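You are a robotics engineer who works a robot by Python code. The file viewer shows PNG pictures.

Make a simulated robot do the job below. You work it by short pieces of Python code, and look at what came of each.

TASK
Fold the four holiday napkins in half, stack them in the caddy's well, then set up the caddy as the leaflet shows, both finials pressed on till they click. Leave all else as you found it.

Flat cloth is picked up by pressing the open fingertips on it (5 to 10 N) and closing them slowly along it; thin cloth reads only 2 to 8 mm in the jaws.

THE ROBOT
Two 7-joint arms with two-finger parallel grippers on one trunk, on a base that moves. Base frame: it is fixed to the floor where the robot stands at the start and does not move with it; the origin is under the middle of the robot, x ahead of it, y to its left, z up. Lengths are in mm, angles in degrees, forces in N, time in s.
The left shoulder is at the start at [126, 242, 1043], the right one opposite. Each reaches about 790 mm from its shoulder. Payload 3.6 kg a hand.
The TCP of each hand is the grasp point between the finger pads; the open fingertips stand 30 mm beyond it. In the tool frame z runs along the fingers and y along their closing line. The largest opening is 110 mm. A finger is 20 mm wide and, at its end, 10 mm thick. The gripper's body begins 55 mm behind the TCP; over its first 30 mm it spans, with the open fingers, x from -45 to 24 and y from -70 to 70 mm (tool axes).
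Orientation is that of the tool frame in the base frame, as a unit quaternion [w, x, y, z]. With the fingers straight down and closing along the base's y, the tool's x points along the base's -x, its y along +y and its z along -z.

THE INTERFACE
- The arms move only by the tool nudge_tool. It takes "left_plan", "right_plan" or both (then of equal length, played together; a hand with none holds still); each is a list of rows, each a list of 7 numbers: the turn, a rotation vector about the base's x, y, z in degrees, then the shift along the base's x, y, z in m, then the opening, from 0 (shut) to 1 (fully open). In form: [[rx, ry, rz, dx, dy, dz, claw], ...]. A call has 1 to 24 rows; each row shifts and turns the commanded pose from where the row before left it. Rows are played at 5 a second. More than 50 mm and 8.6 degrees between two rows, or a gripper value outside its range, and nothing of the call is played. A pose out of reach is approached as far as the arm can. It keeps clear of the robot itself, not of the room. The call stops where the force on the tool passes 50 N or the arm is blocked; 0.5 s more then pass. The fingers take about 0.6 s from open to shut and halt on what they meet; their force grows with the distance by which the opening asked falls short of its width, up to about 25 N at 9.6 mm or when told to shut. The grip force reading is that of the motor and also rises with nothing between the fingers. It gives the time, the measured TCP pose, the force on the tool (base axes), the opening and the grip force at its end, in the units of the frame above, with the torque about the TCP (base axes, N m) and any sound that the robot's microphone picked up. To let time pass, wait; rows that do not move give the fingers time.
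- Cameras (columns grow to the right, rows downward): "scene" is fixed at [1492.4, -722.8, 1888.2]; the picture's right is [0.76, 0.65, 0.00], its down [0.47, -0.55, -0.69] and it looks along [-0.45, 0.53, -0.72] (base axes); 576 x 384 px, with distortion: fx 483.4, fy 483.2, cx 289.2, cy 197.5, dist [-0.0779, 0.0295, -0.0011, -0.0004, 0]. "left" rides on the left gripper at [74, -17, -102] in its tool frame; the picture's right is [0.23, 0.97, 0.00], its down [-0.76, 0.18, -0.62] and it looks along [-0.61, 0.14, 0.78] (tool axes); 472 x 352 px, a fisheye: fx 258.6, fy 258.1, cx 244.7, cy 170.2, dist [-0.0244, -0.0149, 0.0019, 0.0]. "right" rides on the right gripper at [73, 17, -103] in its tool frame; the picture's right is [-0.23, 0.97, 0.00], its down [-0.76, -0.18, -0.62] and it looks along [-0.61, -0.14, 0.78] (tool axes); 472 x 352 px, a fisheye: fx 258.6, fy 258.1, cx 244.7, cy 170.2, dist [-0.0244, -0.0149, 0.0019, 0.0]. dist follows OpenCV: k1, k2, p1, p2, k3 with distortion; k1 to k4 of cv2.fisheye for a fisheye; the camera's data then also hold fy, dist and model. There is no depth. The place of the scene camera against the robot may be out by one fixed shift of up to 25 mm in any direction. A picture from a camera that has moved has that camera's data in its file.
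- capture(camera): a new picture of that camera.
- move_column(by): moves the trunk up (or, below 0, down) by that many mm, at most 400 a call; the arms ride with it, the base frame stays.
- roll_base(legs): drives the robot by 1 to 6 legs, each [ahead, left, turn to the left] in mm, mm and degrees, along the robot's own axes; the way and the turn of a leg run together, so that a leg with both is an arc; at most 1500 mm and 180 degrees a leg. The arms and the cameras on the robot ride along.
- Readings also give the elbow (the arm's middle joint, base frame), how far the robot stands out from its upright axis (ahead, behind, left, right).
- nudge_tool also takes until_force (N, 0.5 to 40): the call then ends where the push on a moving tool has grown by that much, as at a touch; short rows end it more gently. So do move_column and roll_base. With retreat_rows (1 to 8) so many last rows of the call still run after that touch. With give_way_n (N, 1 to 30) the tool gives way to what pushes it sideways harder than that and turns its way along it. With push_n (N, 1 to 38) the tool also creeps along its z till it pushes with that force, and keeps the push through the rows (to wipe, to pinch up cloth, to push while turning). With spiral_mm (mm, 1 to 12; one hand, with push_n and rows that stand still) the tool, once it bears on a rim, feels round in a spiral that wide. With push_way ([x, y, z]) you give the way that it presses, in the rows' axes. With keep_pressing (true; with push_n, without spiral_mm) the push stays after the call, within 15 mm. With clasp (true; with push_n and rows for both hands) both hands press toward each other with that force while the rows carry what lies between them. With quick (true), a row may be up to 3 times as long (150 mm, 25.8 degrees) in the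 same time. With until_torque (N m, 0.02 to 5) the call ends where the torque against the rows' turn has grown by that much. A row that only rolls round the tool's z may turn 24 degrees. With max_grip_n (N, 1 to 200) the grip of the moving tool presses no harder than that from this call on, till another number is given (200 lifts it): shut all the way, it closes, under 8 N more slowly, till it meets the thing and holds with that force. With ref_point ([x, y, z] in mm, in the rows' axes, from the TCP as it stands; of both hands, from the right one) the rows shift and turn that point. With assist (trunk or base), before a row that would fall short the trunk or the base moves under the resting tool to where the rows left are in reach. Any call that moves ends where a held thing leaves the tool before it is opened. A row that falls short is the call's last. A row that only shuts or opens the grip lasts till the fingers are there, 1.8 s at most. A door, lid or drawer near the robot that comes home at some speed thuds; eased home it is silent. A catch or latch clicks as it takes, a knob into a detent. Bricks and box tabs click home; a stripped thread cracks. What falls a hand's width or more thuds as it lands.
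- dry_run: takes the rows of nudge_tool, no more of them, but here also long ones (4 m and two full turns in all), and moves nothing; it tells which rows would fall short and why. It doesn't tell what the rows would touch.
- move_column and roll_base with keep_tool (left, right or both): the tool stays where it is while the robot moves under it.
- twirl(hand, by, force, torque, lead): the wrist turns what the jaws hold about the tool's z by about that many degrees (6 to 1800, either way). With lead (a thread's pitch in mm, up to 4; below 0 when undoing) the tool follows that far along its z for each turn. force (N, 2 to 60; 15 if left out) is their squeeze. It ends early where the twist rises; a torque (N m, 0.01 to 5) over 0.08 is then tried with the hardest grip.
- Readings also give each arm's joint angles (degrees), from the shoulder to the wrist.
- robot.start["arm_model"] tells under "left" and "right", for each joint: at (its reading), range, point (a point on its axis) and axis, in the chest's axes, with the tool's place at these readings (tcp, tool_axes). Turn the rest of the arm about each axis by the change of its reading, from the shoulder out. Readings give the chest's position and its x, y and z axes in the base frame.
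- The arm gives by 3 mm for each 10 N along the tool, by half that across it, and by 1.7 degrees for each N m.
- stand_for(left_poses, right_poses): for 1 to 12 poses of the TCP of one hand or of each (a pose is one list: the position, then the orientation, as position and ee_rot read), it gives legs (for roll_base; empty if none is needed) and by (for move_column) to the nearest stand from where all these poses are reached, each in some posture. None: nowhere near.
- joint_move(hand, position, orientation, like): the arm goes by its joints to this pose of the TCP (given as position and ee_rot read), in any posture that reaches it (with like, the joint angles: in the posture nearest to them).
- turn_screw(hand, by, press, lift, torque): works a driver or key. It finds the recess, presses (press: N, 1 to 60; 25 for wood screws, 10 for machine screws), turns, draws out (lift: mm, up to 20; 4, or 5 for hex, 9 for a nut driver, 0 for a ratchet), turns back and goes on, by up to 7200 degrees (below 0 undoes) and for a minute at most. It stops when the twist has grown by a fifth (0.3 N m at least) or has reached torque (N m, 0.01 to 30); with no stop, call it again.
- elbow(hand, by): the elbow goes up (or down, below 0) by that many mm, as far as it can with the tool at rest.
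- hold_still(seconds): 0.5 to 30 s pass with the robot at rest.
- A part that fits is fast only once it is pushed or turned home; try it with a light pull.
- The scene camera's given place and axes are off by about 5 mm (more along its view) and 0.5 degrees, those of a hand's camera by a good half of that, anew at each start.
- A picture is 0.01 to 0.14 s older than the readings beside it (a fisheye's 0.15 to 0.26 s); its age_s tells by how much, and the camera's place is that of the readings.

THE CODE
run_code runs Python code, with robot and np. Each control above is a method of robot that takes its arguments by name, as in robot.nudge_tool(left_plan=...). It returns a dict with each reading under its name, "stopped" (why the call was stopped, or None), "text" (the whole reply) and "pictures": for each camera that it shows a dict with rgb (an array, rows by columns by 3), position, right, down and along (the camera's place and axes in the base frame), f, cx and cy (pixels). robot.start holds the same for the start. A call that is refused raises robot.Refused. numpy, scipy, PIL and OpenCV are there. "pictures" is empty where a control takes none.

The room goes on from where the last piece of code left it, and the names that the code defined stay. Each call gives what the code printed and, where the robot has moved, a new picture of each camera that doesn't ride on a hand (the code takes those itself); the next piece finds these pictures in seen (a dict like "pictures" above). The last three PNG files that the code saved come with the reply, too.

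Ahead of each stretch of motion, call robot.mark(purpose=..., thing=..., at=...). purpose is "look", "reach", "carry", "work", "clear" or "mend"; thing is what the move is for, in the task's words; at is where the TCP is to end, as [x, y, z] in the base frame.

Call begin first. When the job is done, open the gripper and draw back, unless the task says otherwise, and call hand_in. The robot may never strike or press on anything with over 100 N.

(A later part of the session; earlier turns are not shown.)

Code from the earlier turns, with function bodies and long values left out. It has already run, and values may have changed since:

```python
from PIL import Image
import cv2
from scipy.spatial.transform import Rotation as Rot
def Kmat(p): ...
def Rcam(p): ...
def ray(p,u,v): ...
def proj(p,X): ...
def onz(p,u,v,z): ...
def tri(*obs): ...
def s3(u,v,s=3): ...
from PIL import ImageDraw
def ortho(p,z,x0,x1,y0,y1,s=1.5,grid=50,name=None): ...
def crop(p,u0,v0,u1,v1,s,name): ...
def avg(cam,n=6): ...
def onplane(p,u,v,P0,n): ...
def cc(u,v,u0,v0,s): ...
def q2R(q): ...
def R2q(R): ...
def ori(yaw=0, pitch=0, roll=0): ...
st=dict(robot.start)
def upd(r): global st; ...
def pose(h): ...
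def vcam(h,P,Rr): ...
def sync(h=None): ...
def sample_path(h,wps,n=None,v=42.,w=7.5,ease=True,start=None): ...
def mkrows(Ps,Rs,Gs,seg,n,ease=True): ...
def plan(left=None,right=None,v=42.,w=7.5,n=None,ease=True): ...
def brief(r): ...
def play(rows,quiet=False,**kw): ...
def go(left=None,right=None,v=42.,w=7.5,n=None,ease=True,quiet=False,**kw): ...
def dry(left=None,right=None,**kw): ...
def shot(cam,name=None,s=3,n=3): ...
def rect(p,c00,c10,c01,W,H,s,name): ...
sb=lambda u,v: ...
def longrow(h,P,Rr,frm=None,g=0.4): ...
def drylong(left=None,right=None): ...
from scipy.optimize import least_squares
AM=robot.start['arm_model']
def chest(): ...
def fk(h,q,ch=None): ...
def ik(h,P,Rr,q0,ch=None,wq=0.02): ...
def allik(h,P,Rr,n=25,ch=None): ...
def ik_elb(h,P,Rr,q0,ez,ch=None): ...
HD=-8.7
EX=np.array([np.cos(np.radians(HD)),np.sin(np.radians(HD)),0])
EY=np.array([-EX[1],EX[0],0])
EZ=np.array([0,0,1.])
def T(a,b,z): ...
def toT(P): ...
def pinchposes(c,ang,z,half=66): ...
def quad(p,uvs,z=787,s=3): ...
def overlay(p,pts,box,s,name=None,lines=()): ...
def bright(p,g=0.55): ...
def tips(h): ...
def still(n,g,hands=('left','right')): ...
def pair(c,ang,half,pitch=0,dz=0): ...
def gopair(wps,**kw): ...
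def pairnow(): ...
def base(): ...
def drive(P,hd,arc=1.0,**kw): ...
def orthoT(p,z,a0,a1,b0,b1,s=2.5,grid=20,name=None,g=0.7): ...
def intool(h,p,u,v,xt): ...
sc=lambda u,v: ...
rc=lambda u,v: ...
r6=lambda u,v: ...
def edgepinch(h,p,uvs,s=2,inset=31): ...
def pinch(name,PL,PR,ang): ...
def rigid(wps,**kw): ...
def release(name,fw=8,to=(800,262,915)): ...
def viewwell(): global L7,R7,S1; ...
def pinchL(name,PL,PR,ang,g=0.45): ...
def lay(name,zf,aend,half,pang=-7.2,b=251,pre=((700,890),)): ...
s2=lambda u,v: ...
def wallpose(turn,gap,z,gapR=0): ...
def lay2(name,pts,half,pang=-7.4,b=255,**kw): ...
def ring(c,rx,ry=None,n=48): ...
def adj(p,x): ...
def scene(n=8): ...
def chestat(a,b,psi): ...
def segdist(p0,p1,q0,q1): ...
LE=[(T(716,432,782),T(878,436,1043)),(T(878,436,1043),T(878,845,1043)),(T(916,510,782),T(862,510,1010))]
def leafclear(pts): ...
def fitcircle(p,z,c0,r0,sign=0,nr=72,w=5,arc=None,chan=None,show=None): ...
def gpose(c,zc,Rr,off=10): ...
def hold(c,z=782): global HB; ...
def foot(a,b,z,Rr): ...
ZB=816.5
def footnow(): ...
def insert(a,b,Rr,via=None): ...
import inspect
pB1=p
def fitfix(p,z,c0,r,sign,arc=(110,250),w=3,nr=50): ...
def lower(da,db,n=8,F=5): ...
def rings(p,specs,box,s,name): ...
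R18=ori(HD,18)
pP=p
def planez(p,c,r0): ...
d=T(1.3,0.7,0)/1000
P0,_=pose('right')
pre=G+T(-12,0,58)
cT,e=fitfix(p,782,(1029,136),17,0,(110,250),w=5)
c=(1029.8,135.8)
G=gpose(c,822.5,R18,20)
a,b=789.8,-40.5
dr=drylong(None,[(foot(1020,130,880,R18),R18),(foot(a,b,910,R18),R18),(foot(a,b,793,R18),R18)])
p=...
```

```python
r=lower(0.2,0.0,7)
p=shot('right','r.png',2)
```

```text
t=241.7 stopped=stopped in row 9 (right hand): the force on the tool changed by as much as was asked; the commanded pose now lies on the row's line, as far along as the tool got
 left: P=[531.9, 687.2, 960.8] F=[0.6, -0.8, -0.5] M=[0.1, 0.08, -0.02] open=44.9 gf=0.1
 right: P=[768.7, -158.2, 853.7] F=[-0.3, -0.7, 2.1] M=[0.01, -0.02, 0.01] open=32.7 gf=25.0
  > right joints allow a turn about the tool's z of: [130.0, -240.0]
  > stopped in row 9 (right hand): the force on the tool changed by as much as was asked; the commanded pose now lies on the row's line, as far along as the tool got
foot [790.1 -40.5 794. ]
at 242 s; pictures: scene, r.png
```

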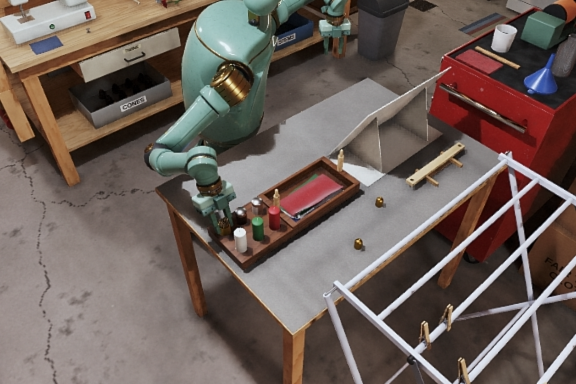

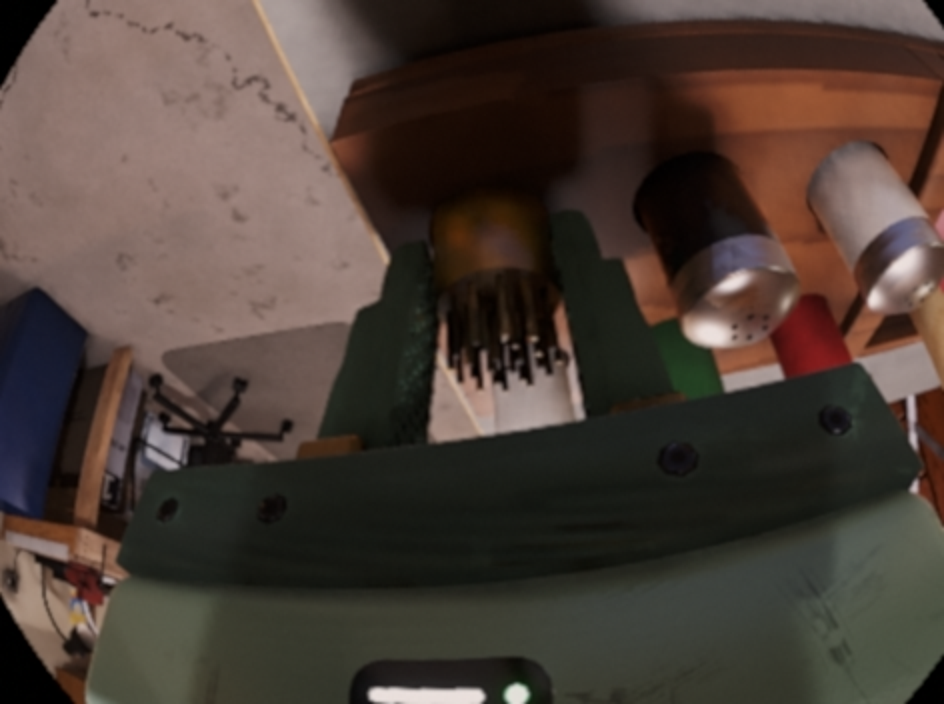

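```python
print(AM['right']['range'], st['right_joint angles'])
orthoT(pP,808,960,1090,490,680,s=5,grid=10,name='o.png')
print('hole',fitcircle(pP,808,(1009,551),6,1,w=3))
q0=np.array(st['right_joint angles'])
for nm,Rb in (('above40',ori(HD-90,-40)),('under40',ori(HD+90,40)),('above45',ori(HD-90,-45)),('above35',ori(HD-90,-35))):
  for (a0,b0,psi) in ((242.7,339.6,38),(245,300,50),(245,270,55),(245,300,38)):
    ch=chestat(a0,b0,psi)
    Gb=T(1010,598,801)-Rb.apply([0,0,20])
    qs=np.array([90,45,-60,54,90,-90,60+(100 if 'above' in nm else -80)])
    q,e=ik_elb('right',Gb,Rb,qs,980,ch); _,_,pts=fk('right',q,ch)
    print(nm,(a0,b0,psi),e,np.round(q),toT(pts[1]).round(),toT(pts[3]).round(),toT(pts[5]).round(),leafclear(pts))
```

```text
[[-66.0, 170.0], [-23.0, 147.0], [-147.0, 147.0], [2.0, 144.0], [-164.0, 164.0], [-164.0, 164.0], [-172.0, 172.0]] [145.7, 144.2, -93.8, 119.4, 114.6, -129.7, 54.4]
hole (array([1009.1,  550.8]), np.float64(5.891922544138071), np.float64(0.21088620961036128))
above40 (242.7, 339.6, 38) 0.0 [ 91.  34. -70.  45. 123. -71. 148.] [ 491.  227. 1043.] [794. 271. 978.] [1010.  463.  962.] [168, 90]
above40 (245, 300, 50) 0.0 [ 87.  53. -69.  58. 122. -66. 153.] [ 511.  241. 1043.] [818. 247. 980.] [1010.  463.  962.] [188, 104]
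above40 (245, 270, 55) 0.0 [ 85.  57. -66.  59. 121. -66. 154.] [ 515.  235. 1043.] [822. 244. 979.] [1010.  463.  962.] [192, 106]
above40 (245, 300, 38) 0.0 [ 92.  24. -64.  33. 118. -74. 146.] [ 493.  187. 1043.] [785. 282. 979.] [1010.  463.  962.] [159, 83]
under40 (242.7, 339.6, 38) 0.0 [ 91.  34. -69.  45. 123. -71. -32.] [ 491.  227. 1043.] [794. 271. 978.] [1010.  463.  962.] [168, 90]
under40 (245, 300, 50) 0.0 [ 87.  53. -69.  58. 122. -66. -27.] [ 511.  241. 1043.] [818. 247. 980.] [1010.  463.  962.] [188, 104]
under40 (245, 270, 55) 0.0 [ 85.  57. -66.  59. 121. -66. -26.] [ 515.  235. 1043.] [822. 244. 980.] [1010.  463.  962.] [192, 106]
under40 (245, 300, 38) 0.0 [ 92.  24. -64.  33. 118. -74. -34.] [ 493.  187. 1043.] [785. 282. 979.] [1010.  463.  962.] [159, 83]
above45 (242.7, 339.6, 38) 0.0 [ 92.  37. -76.  47. 131. -64. 142.] [ 491.  227. 1043.] [796. 257. 979.] [1010.  450.  949.] [181, 103]
above45 (245, 300, 50) 0.0 [ 86.  55. -70.  60. 127. -60. 147.] [ 511.  241. 1043.] [817. 235. 978.] [1010.  450.  949.] [200, 115]
above45 (245, 270, 55) 0.0 [ 84.  59. -69.  61. 127. -59. 148.] [ 515.  235. 1043.] [822. 232. 980.] [1010.  450.  949.] [204, 117]
above45 (245, 300, 38) 0.0 [ 92.  28. -72.  37. 128. -66. 141.] [ 493.  187. 1043.] [790. 264. 978.] [1010.  450.  949.] [175, 99]
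above35 (242.7, 339.6, 38) 0.0 [ 92.  31. -66.  42. 117. -78. 153.] [ 491.  227. 1043.] [791. 288. 980.] [1010.  478.  973.] [152, 76]
above35 (245, 300, 50) 0.0 [ 88.  50. -66.  56. 118. -74. 159.] [ 511.  241. 1043.] [817. 262. 980.] [1010.  478.  973.] [174, 92]
above35 (245, 270, 55) 0.0 [ 85.  54. -62.  57. 116. -74. 160.] [ 515.  235. 1043.] [821. 259. 978.] [1010.  478.  973.] [177, 94]
above35 (245, 300, 38) 0.0 [ 92.  19. -51.  27. 104. -82. 149.] [ 493.  187. 1043.] [776. 308. 982.] [1010.  478.  973.] [138, 63]
at 242 s; pictures: o.png
```

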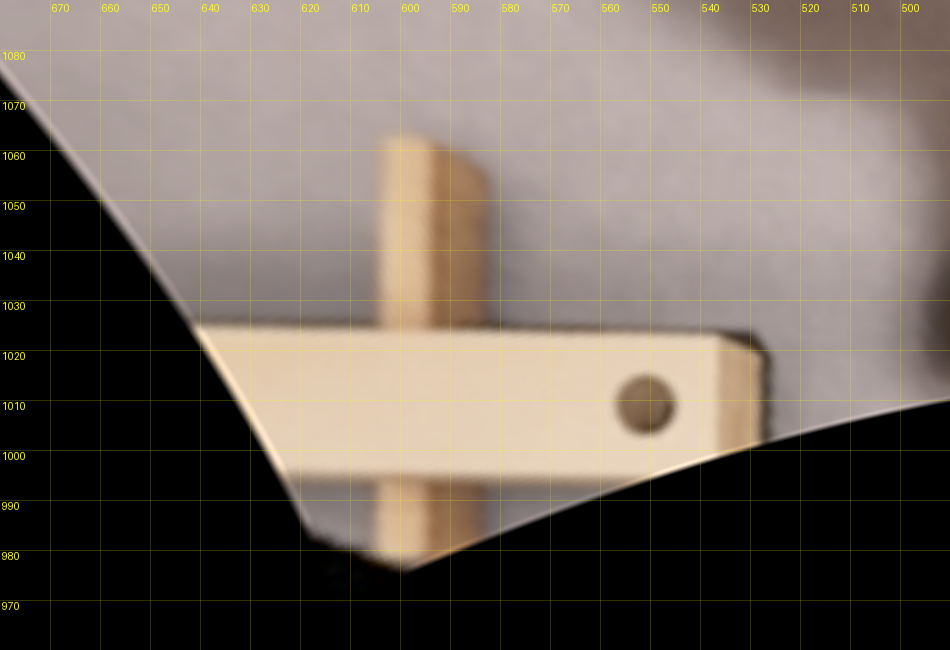

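```python
from scipy.spatial.transform import Slerp
sync('right'); P0,_=pose('right')
Rb=ori(HD-90,-40)
def mid(Ra,Rb_,t): return Slerp([0,1],Rot.concatenate([Ra,Rb_]))(t)
Gb=T(1009.7,585,802.5)-Rb.apply([0,0,20])
preb=Gb+T(0,-22,55)
Rl=ori(HD-5,15)
way=[(P0+T(0,0,55),R18),(T(790,0,965),R18),(T(840,250,990),Rl),(T(930,330,975),mid(Rl,Rb,0.45)),(T(1000,440,925),mid(Rl,Rb,0.9)),(preb,Rb),(Gb,Rb),(Gb+T(0,-10,45),Rb),(Gb+T(0,-300,110),Rb),(Gb+T(-40,-440,125),Rb),(Gb+T(-178,-433,125),Rb),(Gb+T(-178,-433,93),Rb)]
print(drylong(None,way))
q=np.array(st['right_joint angles'])
for i in range(1,len(way)):
    for t in (0.5,1):
        P=way[i-1][0]*(1-t)+way[i][0]*t; Rr=mid(way[i-1][1],way[i][1],t)
        q,e=ik_elb('right',P,Rr,q,990); _,_,pts=fk('right',q)
        print(i,t,e,np.round(q),toT(pts[3]).round(),toT(pts[5]).round(),leafclear(pts))
```

```text
every row is in reach
1 0.5 0.0 [ 124.  136.  -78.  120.  128. -123.   61.] [476. -84. 990.] [ 728.  -20. 1118.] [389, 485]
1 1 0.0 [ 126.  132.  -74.  121.  137. -134.   73.] [502. -84. 990.] [ 731.   -0. 1146.] [389, 471]
2 0.5 0.0 [ 143.  112.  -89.  129.  154. -156.  120.] [616. -57. 990.] [ 761.  127. 1160.] [389, 350]
2 1 0.0 [  60.   81.  -10.  125.  162. -164.  152.] [ 724.   17. 1022.] [ 791.  254. 1173.] [380, 240]
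3 0.5 0.0 [  75.   71.  -25.  109.  160. -164.  165.] [ 756.   62. 1003.] [ 864.  273. 1170.] [356, 208]
3 1 0.0 [  79.   62.  -27.   92.  149. -154.  168.] [775. 105. 990.] [ 929.  283. 1159.] [325, 199]
4 0.5 0.0 [  83.   58.  -36.   81.  133. -126.  161.] [785. 130. 990.] [ 973.  306. 1122.] [304, 179]
4 1 0.0 [  87.   54.  -46.   69.  126. -103.  161.] [792. 156. 990.] [1005.  330. 1080.] [282, 165]
5 0.5 0.0 [ 90.  48. -55.  64. 122. -91. 160.] [798. 189. 990.] [1008.  379. 1049.] [249, 130]
5 1 0.0 [ 93.  41. -63.  56. 121. -80. 158.] [800. 231. 990.] [1010.  428. 1018.] [208, 102]
6 0.5 0.0 [ 94.  39. -71.  53. 124. -74. 153.] [799. 240. 989.] [1010.  439.  991.] [198, 102]
6 1 0.0 [ 94.  37. -78.  49. 128. -68. 147.] [798. 254. 987.] [1010.  450.  963.] [185, 100]
7 0.5 0.0 [ 94.  38. -73.  51. 125. -72. 152.] [799. 247. 990.] [1010.  445.  986.] [192, 99]
7 1 0.0 [ 93.  39. -66.  53. 122. -78. 156.] [799. 242. 990.] [1010.  440. 1008.] [197, 96]
8 0.5 0.0 [ 86.  61. -55.  71. 130. -88. 157.] [783. 122. 993.] [1010.  295. 1041.] [311, 192]
8 1 0.0 [  67.   72.  -26.   70.  139. -108.  156.] [749.  55. 990.] [1010.  150. 1073.] [358, 315]
9 0.5 0.0 [  43.   77.    0.   71.  146. -116.  155.] [721.  20. 990.] [ 990.   80. 1081.] [376, 373]
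9 1 0.0 [  16.   78.   31.   69.  152. -127.  156.] [698.  -4. 990.] [ 970.   10. 1088.] [384, 431]
10 0.5 0.0 [ -34.   71.   74.   91.  154. -116.  157.] [636. -48. 989.] [ 901.   14. 1088.] [389, 425]
10 1 0.0 [ -47.   61.   86.  107.  156. -112.  159.] [576. -71. 984.] [ 832.   17. 1088.] [389, 424]
11 0.5 0.0 [ -50.   60.   85.  108.  153. -107.  154.] [570. -73. 989.] [ 832.   17. 1072.] [389, 423]
11 1 0.0 [ -50.   59.   82.  108.  151. -105.  151.] [566. -74. 985.] [ 832.   17. 1056.] [389, 421]
at 242 s; pictures: scene
```

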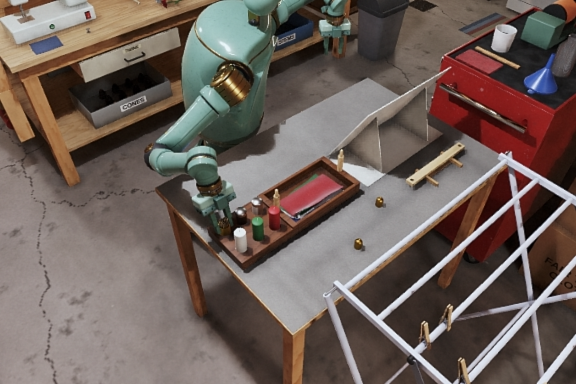

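```python
Rl=ori(HD-5,25); Pl=T(858,250,962)
robot.mark(purpose='clear',thing='toothpick holder',at=[float(x) for x in P0+T(0,0,60)])
r=play(still(2,[0.39,0.39],('right',)),quiet=True)
robot.mark(purpose='reach',thing='bar',at=[float(x) for x in Pl])
r=go(right=[(P0+T(0,0,58),R18,0.39),(T(792,-15,950),R18,0.42),(T(825,110,968),ori(HD-2,22),0.45),(Pl,Rl,0.45)],v=36)
print(st['right_joint angles'],toT(st['right_elbow']))
p=shot('right','r.png',2,n=6); pPins=p
```

```text
t=245.2 stopped=None
 left: P=[532.2, 687.2, 960.8] F=[0.3, -1.1, 0.1] M=[0.12, 0.04, 0.0] open=44.9 gf=0.1
 right: P=[886.1, 118.0, 961.7] F=[-0.4, 0.0, -0.2] M=[-0.01, -0.06, 0.02] open=48.7 gf=0.0
  > right joints allow a turn about the tool's z of: [50.0, -290.0]
[108.2, 91.1, -70.7, 131.0, 122.8, -126.5, 122.9] [ 698.5   -9.5 1053. ]
at 245 s; pictures: scene, r.png
```

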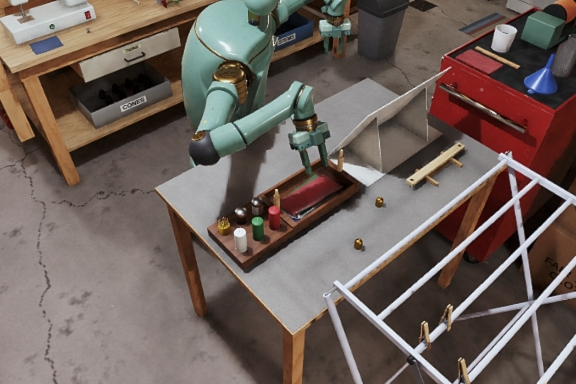

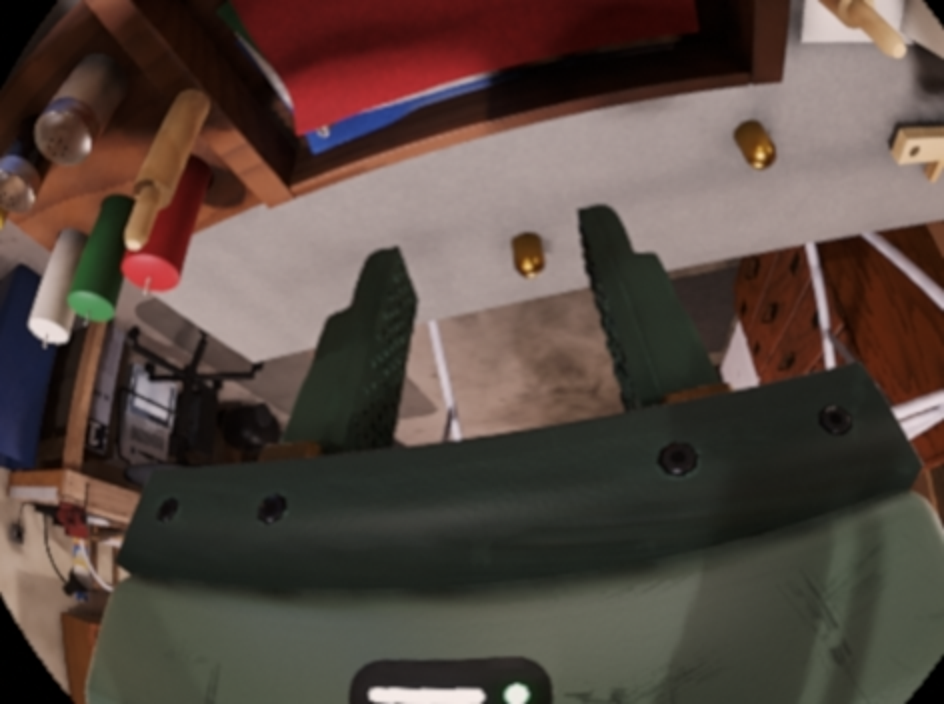

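```python
def zoom(p,box,s,g=0.75):
    im=Image.fromarray(bright(p,g)['rgb']).crop(box); im=im.resize((im.width*s,im.height*s),Image.BICUBIC); d=ImageDraw.Draw(im,'RGBA')
    for x in range(int(np.ceil(box[0]/10)*10),box[2],10):
        X=(x-box[0]+0.5)*s; d.line([(X,0),(X,im.height)],fill=(0,255,255,50)); d.text((X+2,2),str(x),fill=(0,255,255,255))
    for y in range(int(np.ceil(box[1]/10)*10),box[3],10):
        Y=(y-box[1]+0.5)*s; d.line([(0,Y),(im.width,Y)],fill=(0,255,255,50)); d.text((2,Y+2),str(y),fill=(0,255,255,255))
    return im
ims=[zoom(pPins,(50,80,100,135),9),zoom(pPins,(405,0,465,40),9),zoom(pB1,(305,60,385,155),6)]
W=sum(i.width for i in ims); H=max(i.height for i in ims); o=Image.new('RGB',(W,H)); x=0
for i in ims: o.paste(i,(x,0)); x+=i.width
o.save('o.png')
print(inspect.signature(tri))
```

```text
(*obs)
at 245 s; pictures: o.png
```

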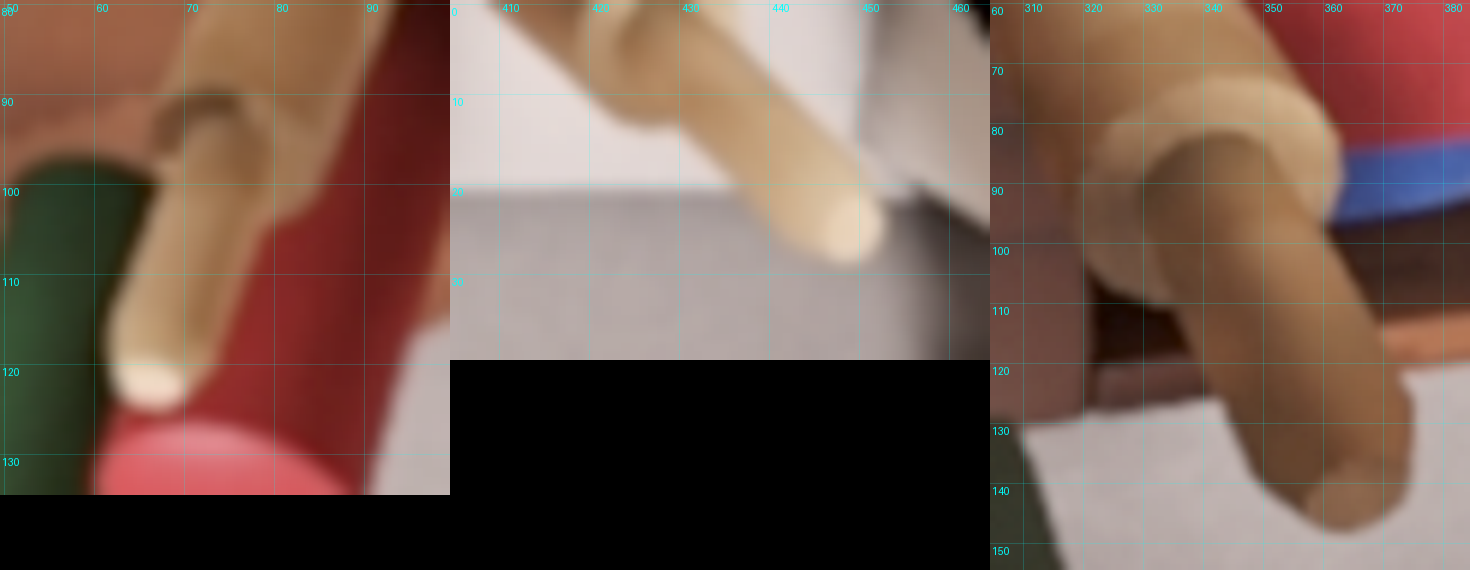

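```python
r1=tri((pPins,66.0,122.2),(pB1,365.2,142.2)); print(r1, toT(r1[0]) if isinstance(r1,tuple) else toT(r1))
r2=tri((pPins,74.5,96),(pB1,341,92.5)); print(r2, toT(r2[0]) if isinstance(r2,tuple) else toT(r2))
for z in (905,910,915,920):
    A=toT(onz(pPins,66.0,122.2,z)); B=toT(onz(pPins,448.6,24.2,z)); print(z,A,B,np.linalg.norm(A-B).round(1),np.degrees(np.arctan2(-(B-A)[0],(B-A)[1])).round(2))
orthoT(pPins,825,760,960,60,440,s=3,grid=20,name='o.png')
```

```text
(array([840.5,  -2. , 910.8]), [0.3, 0.3]) [831.2 125.1 910.8]
(array([839.8,  -1.9, 885.3]), [0.8, 0.8]) [830.4 125.2 885.3]
905 [834.9 117.7 905. ] [837.8 401.2 905. ] 283.5 -0.58
910 [831.3 124.4 910. ] [834.1 396.  910. ] 271.5 -0.58
915 [827.8 131.1 915. ] [830.4 390.7 915. ] 259.6 -0.58
920 [824.2 137.8 920. ] [826.7 385.4 920. ] 247.6 -0.58
at 245 s; pictures: o.png
```

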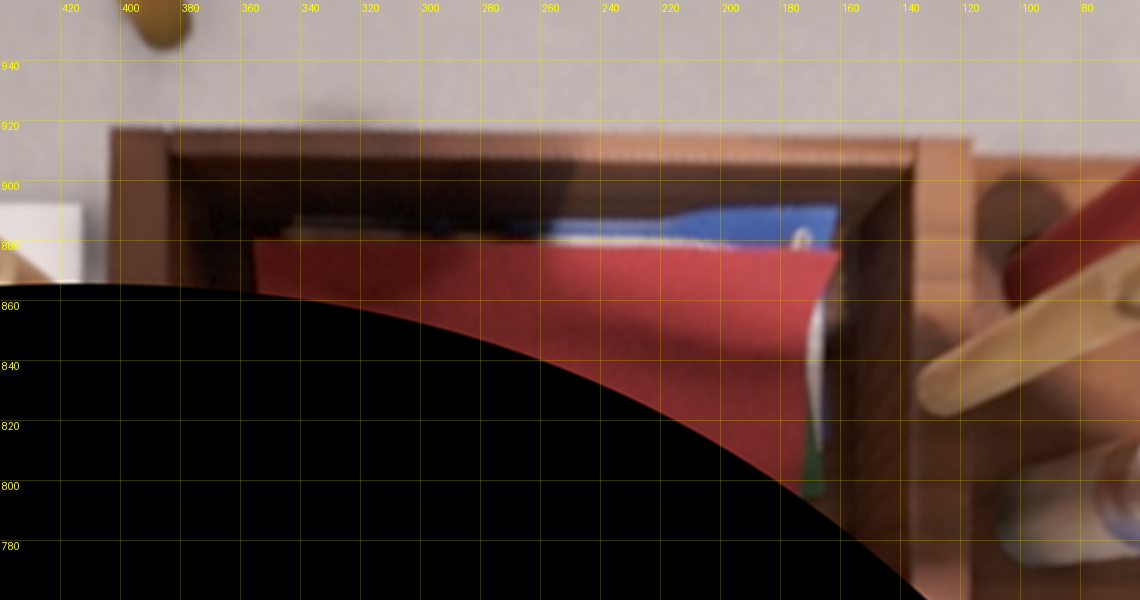

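```python
PIN=[(831.0,125.1),(833.7,395.0)]
HP=np.array([[73,17,-103],[95,17,-103],[95,40,-115],[95,-10,-115],[24,70,-55],[24,-70,-55],[-45,70,-55],[-45,-70,-55],[24,70,-110],[24,-70,-110],[-45,70,-110],[-45,-70,-110],[0,0,30]],float)
def handclear(P,Rr):
    X=P+Rr.apply(HP); return round(min(segdist(x,x+1e-3,*e) for x in X for e in LE)), round(X[:,2].min())
print([[toT(x).round() for x in e] for e in LE])
sync('right')
way=[(Pl,Rl),(T(960,290,945),mid(Rl,Rb,0.4)),(T(1008,370,915),mid(Rl,Rb,0.82)),(T(1012,470,892),Rb),(preb,Rb)]
print(drylong(None,way[1:]))
q=np.array(st['right_joint angles'])
for i in range(1,len(way)):
    for t in (0.33,0.66,1):
        P=way[i-1][0]*(1-t)+way[i][0]*t; Rr=mid(way[i-1][1],way[i][1],t)
        q,e=ik_elb('right',P,Rr,q,1020); _,_,pts=fk('right',q)
        print(i,t,e,np.round(q),leafclear(pts),handclear(P,Rr))
```

```text
[[array([716., 432., 782.]), array([ 878.,  436., 1043.])], [array([ 878.,  436., 1043.]), array([ 878.,  845., 1043.])], [array([916., 510., 782.]), array([ 862.,  510., 1010.])]]
every row is in reach
1 0.33 0.0 [  61.   81.  -21.  119.  128. -135.  133.] [379, 204] (100, 928)
1 0.66 0.0 [  76.   78.  -36.  107.  128. -131.  135.] [371, 198] (99, 922)
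1 1 0.0 [  85.   73.  -45.   93.  129. -126.  137.] [360, 207] (81, 916)
2 0.33 0.0 [  90.   70.  -52.   85.  130. -118.  141.] [349, 207] (81, 906)
2 0.66 0.0 [  92.   67.  -56.   78.  131. -110.  144.] [338, 209] (90, 898)
2 1 0.0 [  93.   64.  -60.   71.  132. -101.  148.] [325, 212] (108, 889)
3 0.33 0.0 [ 96.  62. -67.  69. 133. -92. 150.] [315, 192] (108, 882)
3 0.66 0.0 [ 98.  59. -72.  68. 133. -85. 152.] [301, 174] (92, 876)
3 1 0.0 [ 99.  55. -77.  66. 134. -77. 154.] [285, 155] (83, 869)
4 0.33 0.0 [100.  52. -78.  63. 132. -75. 154.] [264, 137] (69, 863)
4 0.66 0.0 [100.  47. -79.  60. 131. -74. 154.] [241, 119] (60, 856)
4 1 0.0 [101.  43. -82.  56. 132. -71. 153.] [216, 101] (56, 850)
at 245 s; pictures: scene
```

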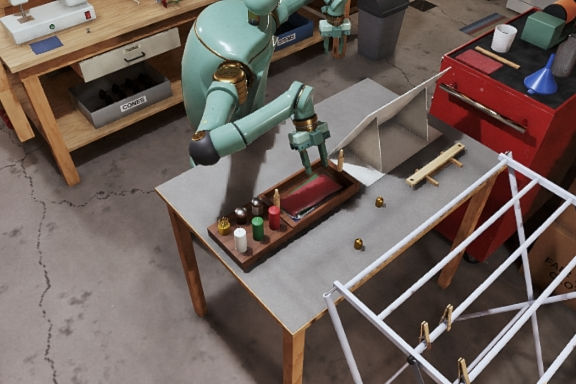

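```python
robot.mark(purpose='reach',thing='bar',at=[float(x) for x in preb])
r=go(right=[(P,Rr,0.48) for P,Rr in way[1:]],v=30,w=6.5)
print(st['right_joint angles'],toT(st['right_elbow']),toT(pose('right')[0]))
_,_,pts=fk('right',np.array(st['right_joint angles'])); print(leafclear(pts))
p=shot('right','r.png',2,n=6); pBar=p
orthoT(p,808,960,1070,500,720,s=5,grid=10,name='o.png')
print('hole',fitcircle(p,808,(1009,551),6,0,w=4))
```

```text
t=249.9 stopped=None
 left: P=[532.2, 687.2, 960.8] F=[0.6, -0.7, 0.0] M=[0.08, 0.08, 0.01] open=44.9 gf=0.0
 right: P=[1080.3, 390.4, 872.4] F=[-0.5, 0.0, 0.2] M=[-0.04, -0.06, -0.02] open=51.7 gf=0.0
  > right joints allow a turn about the tool's z of: [20.0, -330.0]
[98.6, 43.1, -76.6, 56.7, 128.7, -73.7, 154.9] [ 802.4  222.8 1010.9] [1008.8  549.3  872.4]
[217, 103]
hole (array([1013.9,  549.4]), np.float64(5.959161465486649), np.float64(0.1631786573815654))
at 250 s; pictures: scene, r.png, o.png
```

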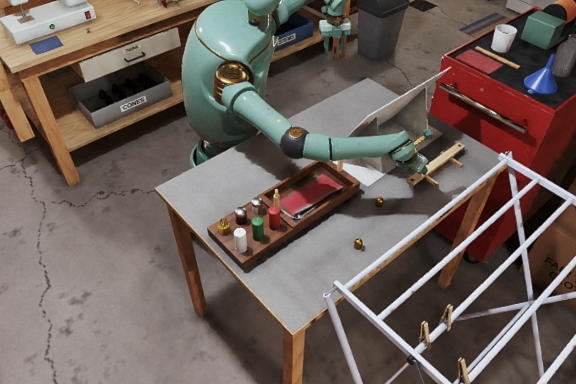

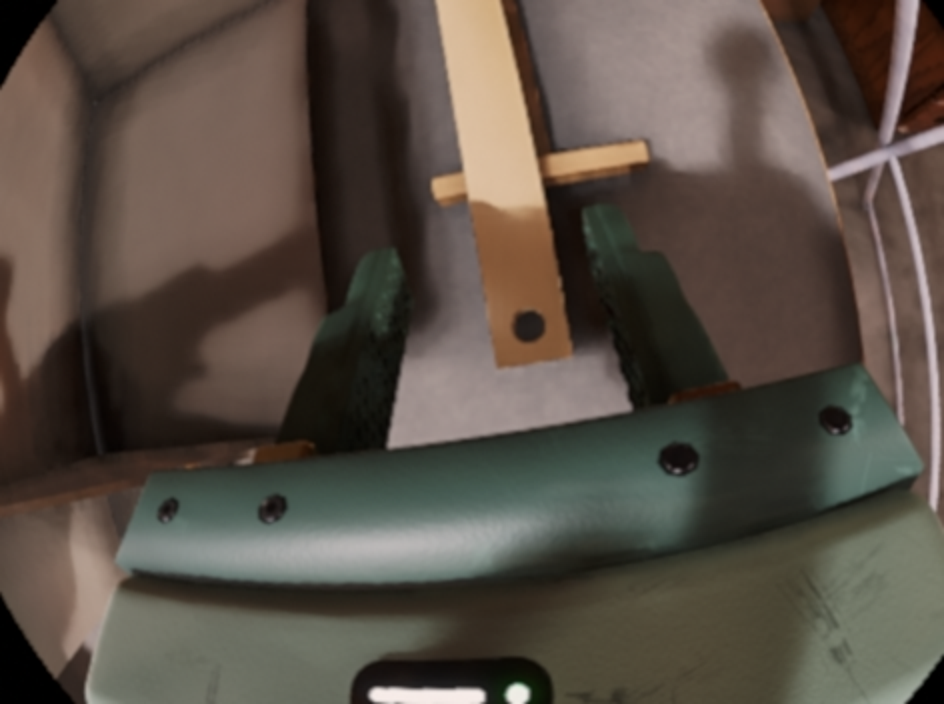

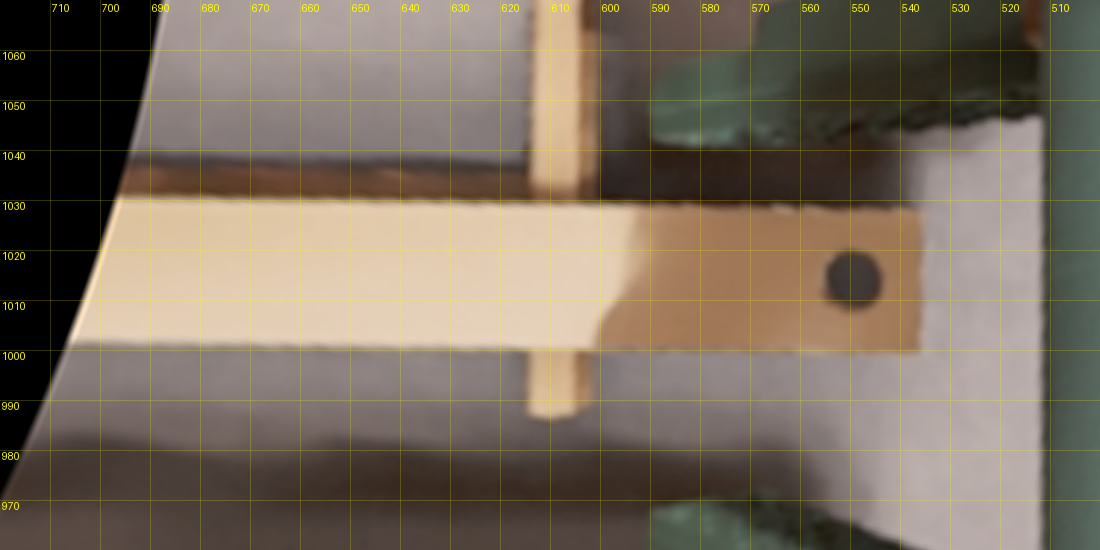

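```python
Rb=ori(HD-90.8,-40)
Gb=T(1014.4,584,802.5)-Rb.apply([0,0,20])
robot.mark(purpose='reach',thing='bar',at=[float(x) for x in Gb])
sync('right')
r=go(right=[(Gb+T(0,-3,18),Rb,0.45)],v=16,quiet=True)
r=go(right=[(Gb,Rb,0.42)],v=6,until_force=6)
print(toT(pose('right')[0]),toT(Gb))
p=shot('right','r.png',2,n=4)
orthoT(p,808,960,1070,500,720,s=5,grid=10,name='o.png')
print('hole',fitcircle(p,808,(1014,549),6,0,w=3))
```

```text
t=252.4 stopped=None
 left: P=[532.2, 687.3, 960.7] F=[0.8, -1.1, -0.1] M=[0.14, 0.1, 0.0] open=44.9 gf=0.0
 right: P=[1089.7, 410.5, 817.4] F=[-0.5, 0.1, 0.0] M=[-0.04, -0.05, -0.02] open=45.7 gf=0.0
  > right joints allow a turn about the tool's z of: [30.0, -320.0]
[1015.1  570.6  817.4] [1014.2  571.1  817.8]
hole (array([1014.4,  548.8]), np.float64(6.247551513791824), np.float64(0.13673849450792896))
at 252 s; pictures: scene, r.png, o.png
```

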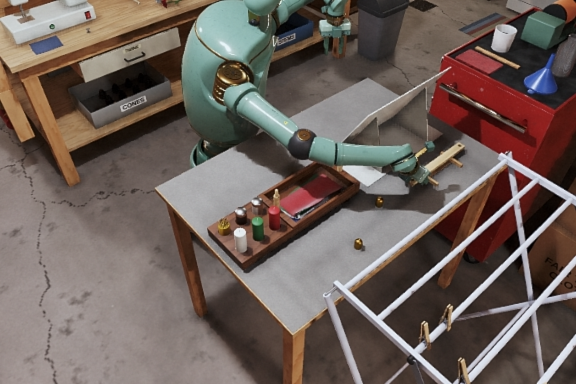

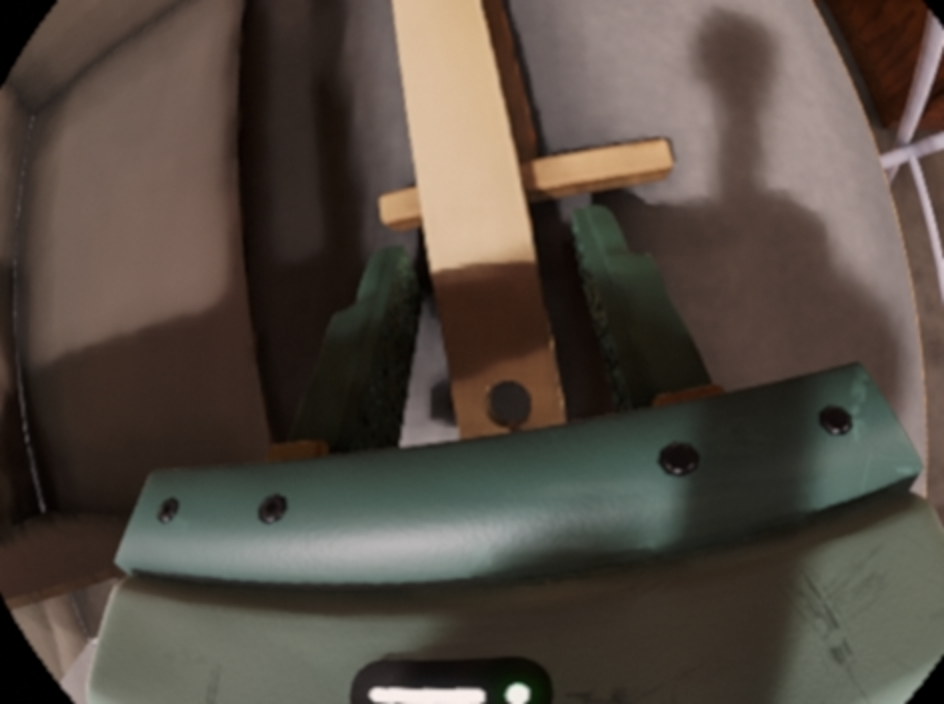

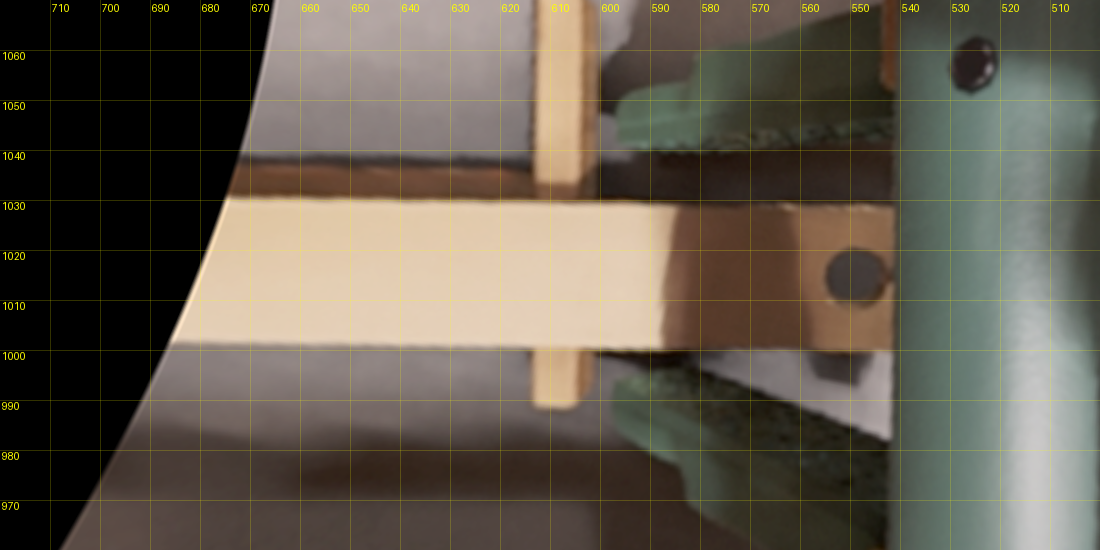

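```python
r=play(still(4,[0.34,0.26,0,0],('right',)))
pb0=shot('right',None,n=6); Pg,Rg=pose('right'); F0=np.array(st['right_ft_force']); M0=np.array(st['right_moment'])
def barfit(p,z,a0,b0,w=29.4,yaw=0,b1=45,b2=115,hole=True):
    """bar's top edges in level plane z; returns hole centre, slope, widths"""
    img=p['rgb'].astype(np.float32); bs=np.linspace(b0+b1,b0+b2,40); out=[]
    for sg in(-1,1):
        A=a0+sg*w/2+np.tan(np.radians(yaw))*(bs-b0)[:,None]+np.linspace(-4,4,81); B=bs[:,None]+0*A
        uv=proj(p,A[...,None]*EX+B[...,None]*EY+z*EZ).astype(np.float32)
        pr=cv2.GaussianBlur(cv2.remap(img,uv[...,0],uv[...,1],cv2.INTER_CUBIC),(9,3),0)
        g=np.linalg.norm(np.gradient(pr,axis=1),axis=2); k=g[:,4:-4].argmax(1)+4; e=A[np.arange(40),k]
        s=least_squares(lambda x:x[0]+x[1]*(bs-b0)-e,[e.mean(),0],loss='cauchy',f_scale=0.2); out.append(s.x)
    out=np.array(out); wd=[out[1,0]-out[0,0]+(out[1,1]-out[0,1])*x for x in(b1,b2)]
    print(' centre line a@hole %.2f slope %.4f (edges %.4f %.4f) widths %s'%(out[:,0].mean(),out[:,1].mean(),out[0,1],out[1,1],np.round(wd,2)))
    return out
o0=barfit(pb0,808,1014.4,549,yaw=0.7); h0=fitcircle(pb0,808,(1014.4,549),6.2,0,w=2.5); print(h0)
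robot.mark(purpose='carry',thing='bar',at=[float(x) for x in Pg+T(-183,-424,89)])
sync('right')
r=go(right=[(Pg+T(0,-2,20),Rb,0),(Pg+T(0,-22,48),Rb,0)],v=12)
p=shot('right','r.png',2,n=6)
P1,R1=pose('right'); dz=P1[2]-Pg[2]; dP=toT(P1-Pg)
o1=barfit(p,808+dz,1014.4+dP[0],549+dP[1],yaw=0.7); print(dP,fitcircle(p,808+dz,(1014.4+dP[0],549+dP[1]),6.2,0,w=2.5))
```

```text
t=254.0 stopped=None
 left: P=[532.2, 687.3, 960.7] F=[0.9, -1.0, 0.0] M=[0.12, 0.12, 0.0] open=44.9 gf=0.1
 right: P=[1089.3, 410.9, 818.1] F=[-0.5, 0.1, -0.3] M=[0.0, -0.06, -0.01] open=27.1 gf=25.3
  > right joints allow a turn about the tool's z of: [30.0, -320.0]
 centre line a@hole 1015.82 slope 0.0126 (edges 0.0123 0.0128) widths [29.2 29.2]
(array([1016. ,  549.5]), np.float64(6.361492072726844), np.float64(0.1493324958428508))
t=255.6 stopped=None
 left: P=[532.3, 687.3, 960.7] F=[0.5, -1.1, -0.1] M=[0.14, 0.08, 0.01] open=44.9 gf=0.1
 right: P=[1086.5, 389.0, 866.1] F=[-0.8, 0.3, -0.6] M=[-0.13, -0.07, -0.06] open=27.1 gf=24.7
  > right joints allow a turn about the tool's z of: [20.0, -330.0]
 centre line a@hole 1016.52 slope 0.0135 (edges 0.0140 0.0130) widths [29.2 29.1]
[  0.5 -22.1  48. ] (array([1017.3,  528. ]), np.float64(5.668977143316746), np.float64(0.13556754299287732))
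at 256 s; pictures: scene, r.png
```

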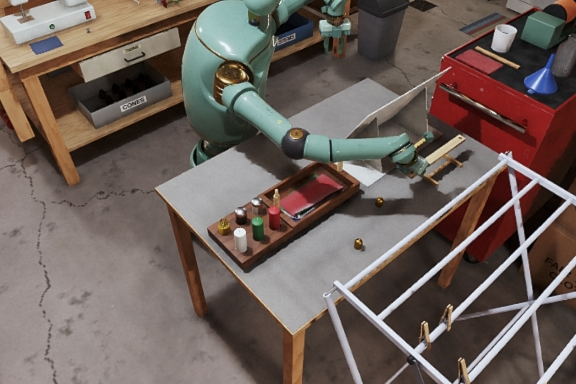

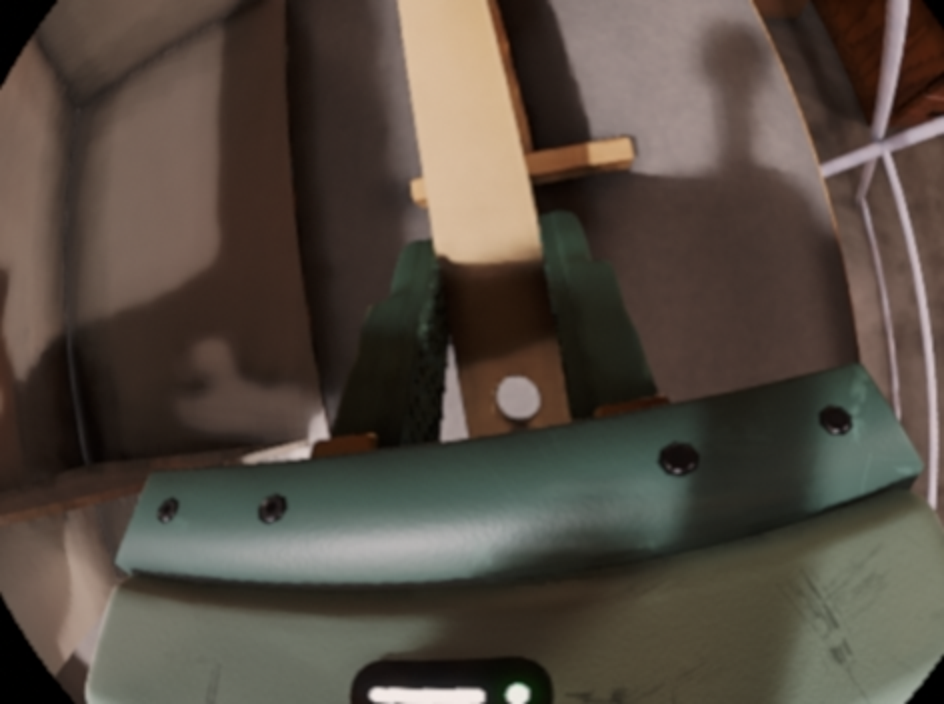

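```python
HBar=Rg.inv().apply(T(1016.0,549.5,808)-Pg); DBar=Rg.inv().apply(T(0.0130,1,0)/np.hypot(1,0.013))
def barpose(a,b,z,Rr): return T(a,b,z)-Rr.apply(HBar)
def barnow():
    P,Rr=pose('right'); h=toT(P+Rr.apply(HBar)); d=toT(Rr.apply(DBar)*1000)/1000; return h,d
print(barnow(), toT(Rb.apply(DBar)*1000))
Rc=Rot.from_euler('z',np.degrees(toT(Rb.apply(DBar)*1000)[0]/1000-0.0101),degrees=True)*Rb
print(toT(Rc.apply(DBar)*1000))
way=[(barpose(1016,400,892,Rb),Rb),(barpose(1005,230,932,Rb),Rb),(barpose(945,137,946,Rc),Rc),(barpose(870,121,946,Rc),Rc),(barpose(831,125,936,Rc),Rc)]
dr=drylong(None,way); print(dr)
if 'every row' in dr:
    r=go(right=[(P,Rr,0) for P,Rr in way],v=28)
    print(st['right_joint angles'],toT(st['right_elbow']),barnow())
    p=shot('right','r.png',2,n=6)
    h,d=barnow()
    orthoT(p,825,720,940,60,330,s=4,grid=20,name='o.png')
```

```text
(array([1016.5,  527.4,  856. ]), array([0., 1., 0.])) [ 15.4 999.9   0.5]
[ 10.1 999.9   0.5]
every row is in reach
t=260.2 stopped=None
 left: P=[532.0, 687.1, 960.9] F=[0.9, -0.9, 0.0] M=[0.11, 0.12, 0.01] open=44.9 gf=0.1
 right: P=[842.5, 19.1, 946.5] F=[-0.7, 0.1, -0.6] M=[-0.1, -0.06, -0.04] open=27.1 gf=25.0
  > right joints allow a turn about the tool's z of: [40.0, -360.0]
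[101.6, 120.6, -78.0, 109.3, 158.2, -91.9, 142.4] [ 558.7  -80.6 1060.8] (array([831.3, 124.9, 936.4]), array([0., 1., 0.]))
at 260 s; pictures: scene, r.png, o.png
```

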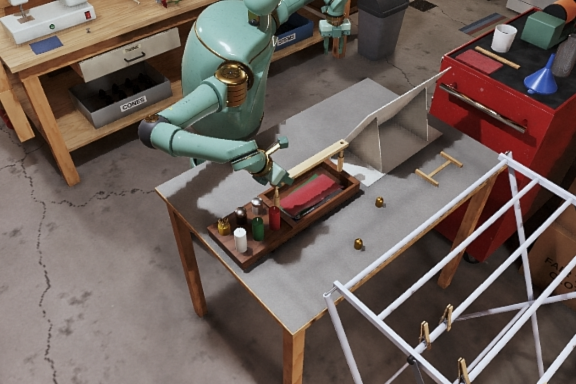

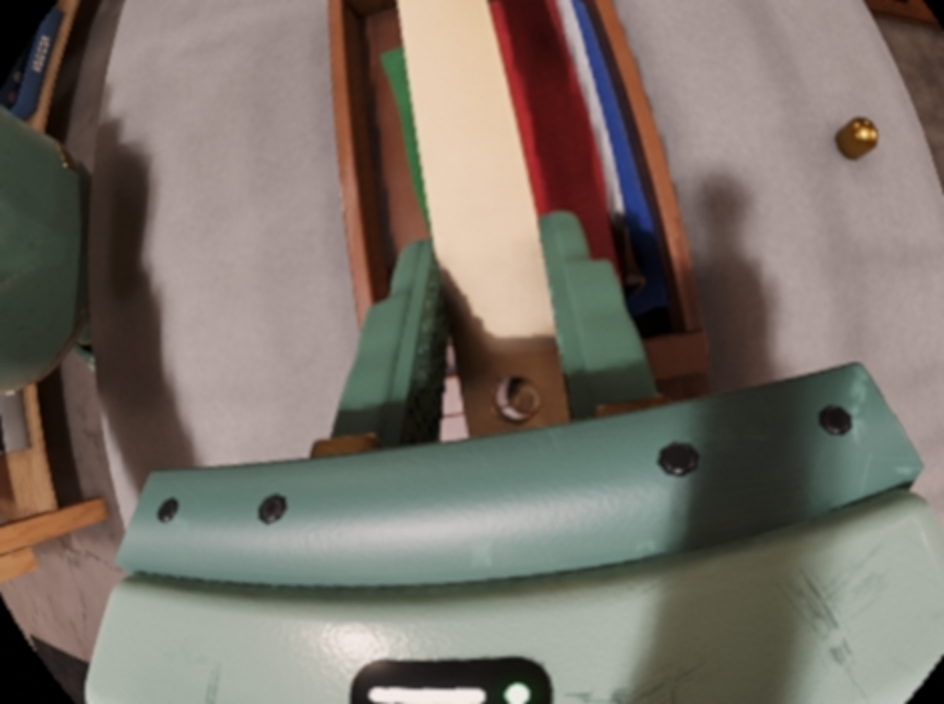

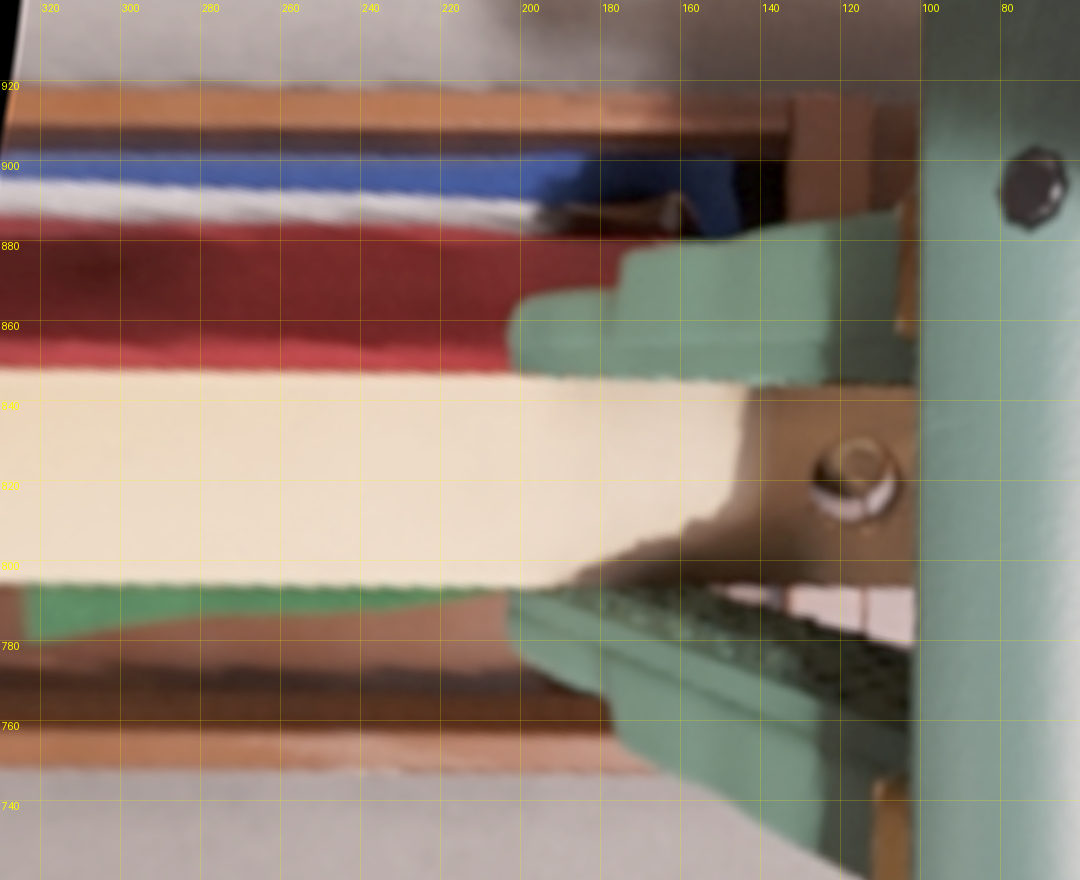

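```python
def edgefit(p,z,a0,slope,b0,b1,w=4,n=50):
    img=p['rgb'].astype(np.float32); bs=np.linspace(b0,b1,n)
    A=a0+slope*(bs-125)[:,None]+np.linspace(-w,w,81); B=bs[:,None]+0*A
    uv=proj(p,A[...,None]*EX+B[...,None]*EY+z*EZ).astype(np.float32)
    pr=cv2.GaussianBlur(cv2.remap(img,uv[...,0],uv[...,1],cv2.INTER_CUBIC),(9,3),0)
    g=np.linalg.norm(np.gradient(pr,axis=1),axis=2); k=g[:,4:-4].argmax(1)+4; e=A[np.arange(n),k]
    s=least_squares(lambda x:x[0]+x[1]*(bs-125)-e,[e.mean(),0],loss='cauchy',f_scale=0.3)
    return round(float(s.x[0]),2),round(float(s.x[1]),4),round(float(np.median(np.abs(s.fun))),2)
def rims(p):
    o=[edgefit(p,825,a0,0.01,185,325,w=3.5) for a0 in (747,756,906.5,916.5)]
    print(o,' mid a@125',np.mean([x[0] for x in o]).round(2),'slope',np.mean([x[1] for x in o]).round(4))
rims(p)
h,d=barnow(); barfit(p,h[2],h[0],h[1],yaw=0.6); print(fitcircle(p,h[2],h[:2],6.2,0,w=1.5))
a_=orthoT(p,911,815,845,108,140,s=20,grid=5); b_=orthoT(p,h[2],815,845,108,140,s=20,grid=5)
o=Image.new('RGB',(a_.width*2,a_.height)); o.paste(a_,(0,0)); o.paste(b_,(a_.width,0)); o.save('o.png')
```

```text
[(745.74, 0.0113, 0.22), (755.5, 0.0102, 0.24), (906.72, 0.0111, 0.15), (916.65, 0.0137, 0.4)]  mid a@125 831.15 slope 0.0116
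 centre line a@hole 831.28 slope 0.0103 (edges 0.0094 0.0112) widths [29.2 29.4]
(array([832. , 125.4]), np.float64(5.38212007141386), np.float64(0.3893366486402794))
at 260 s; pictures: o.png
```

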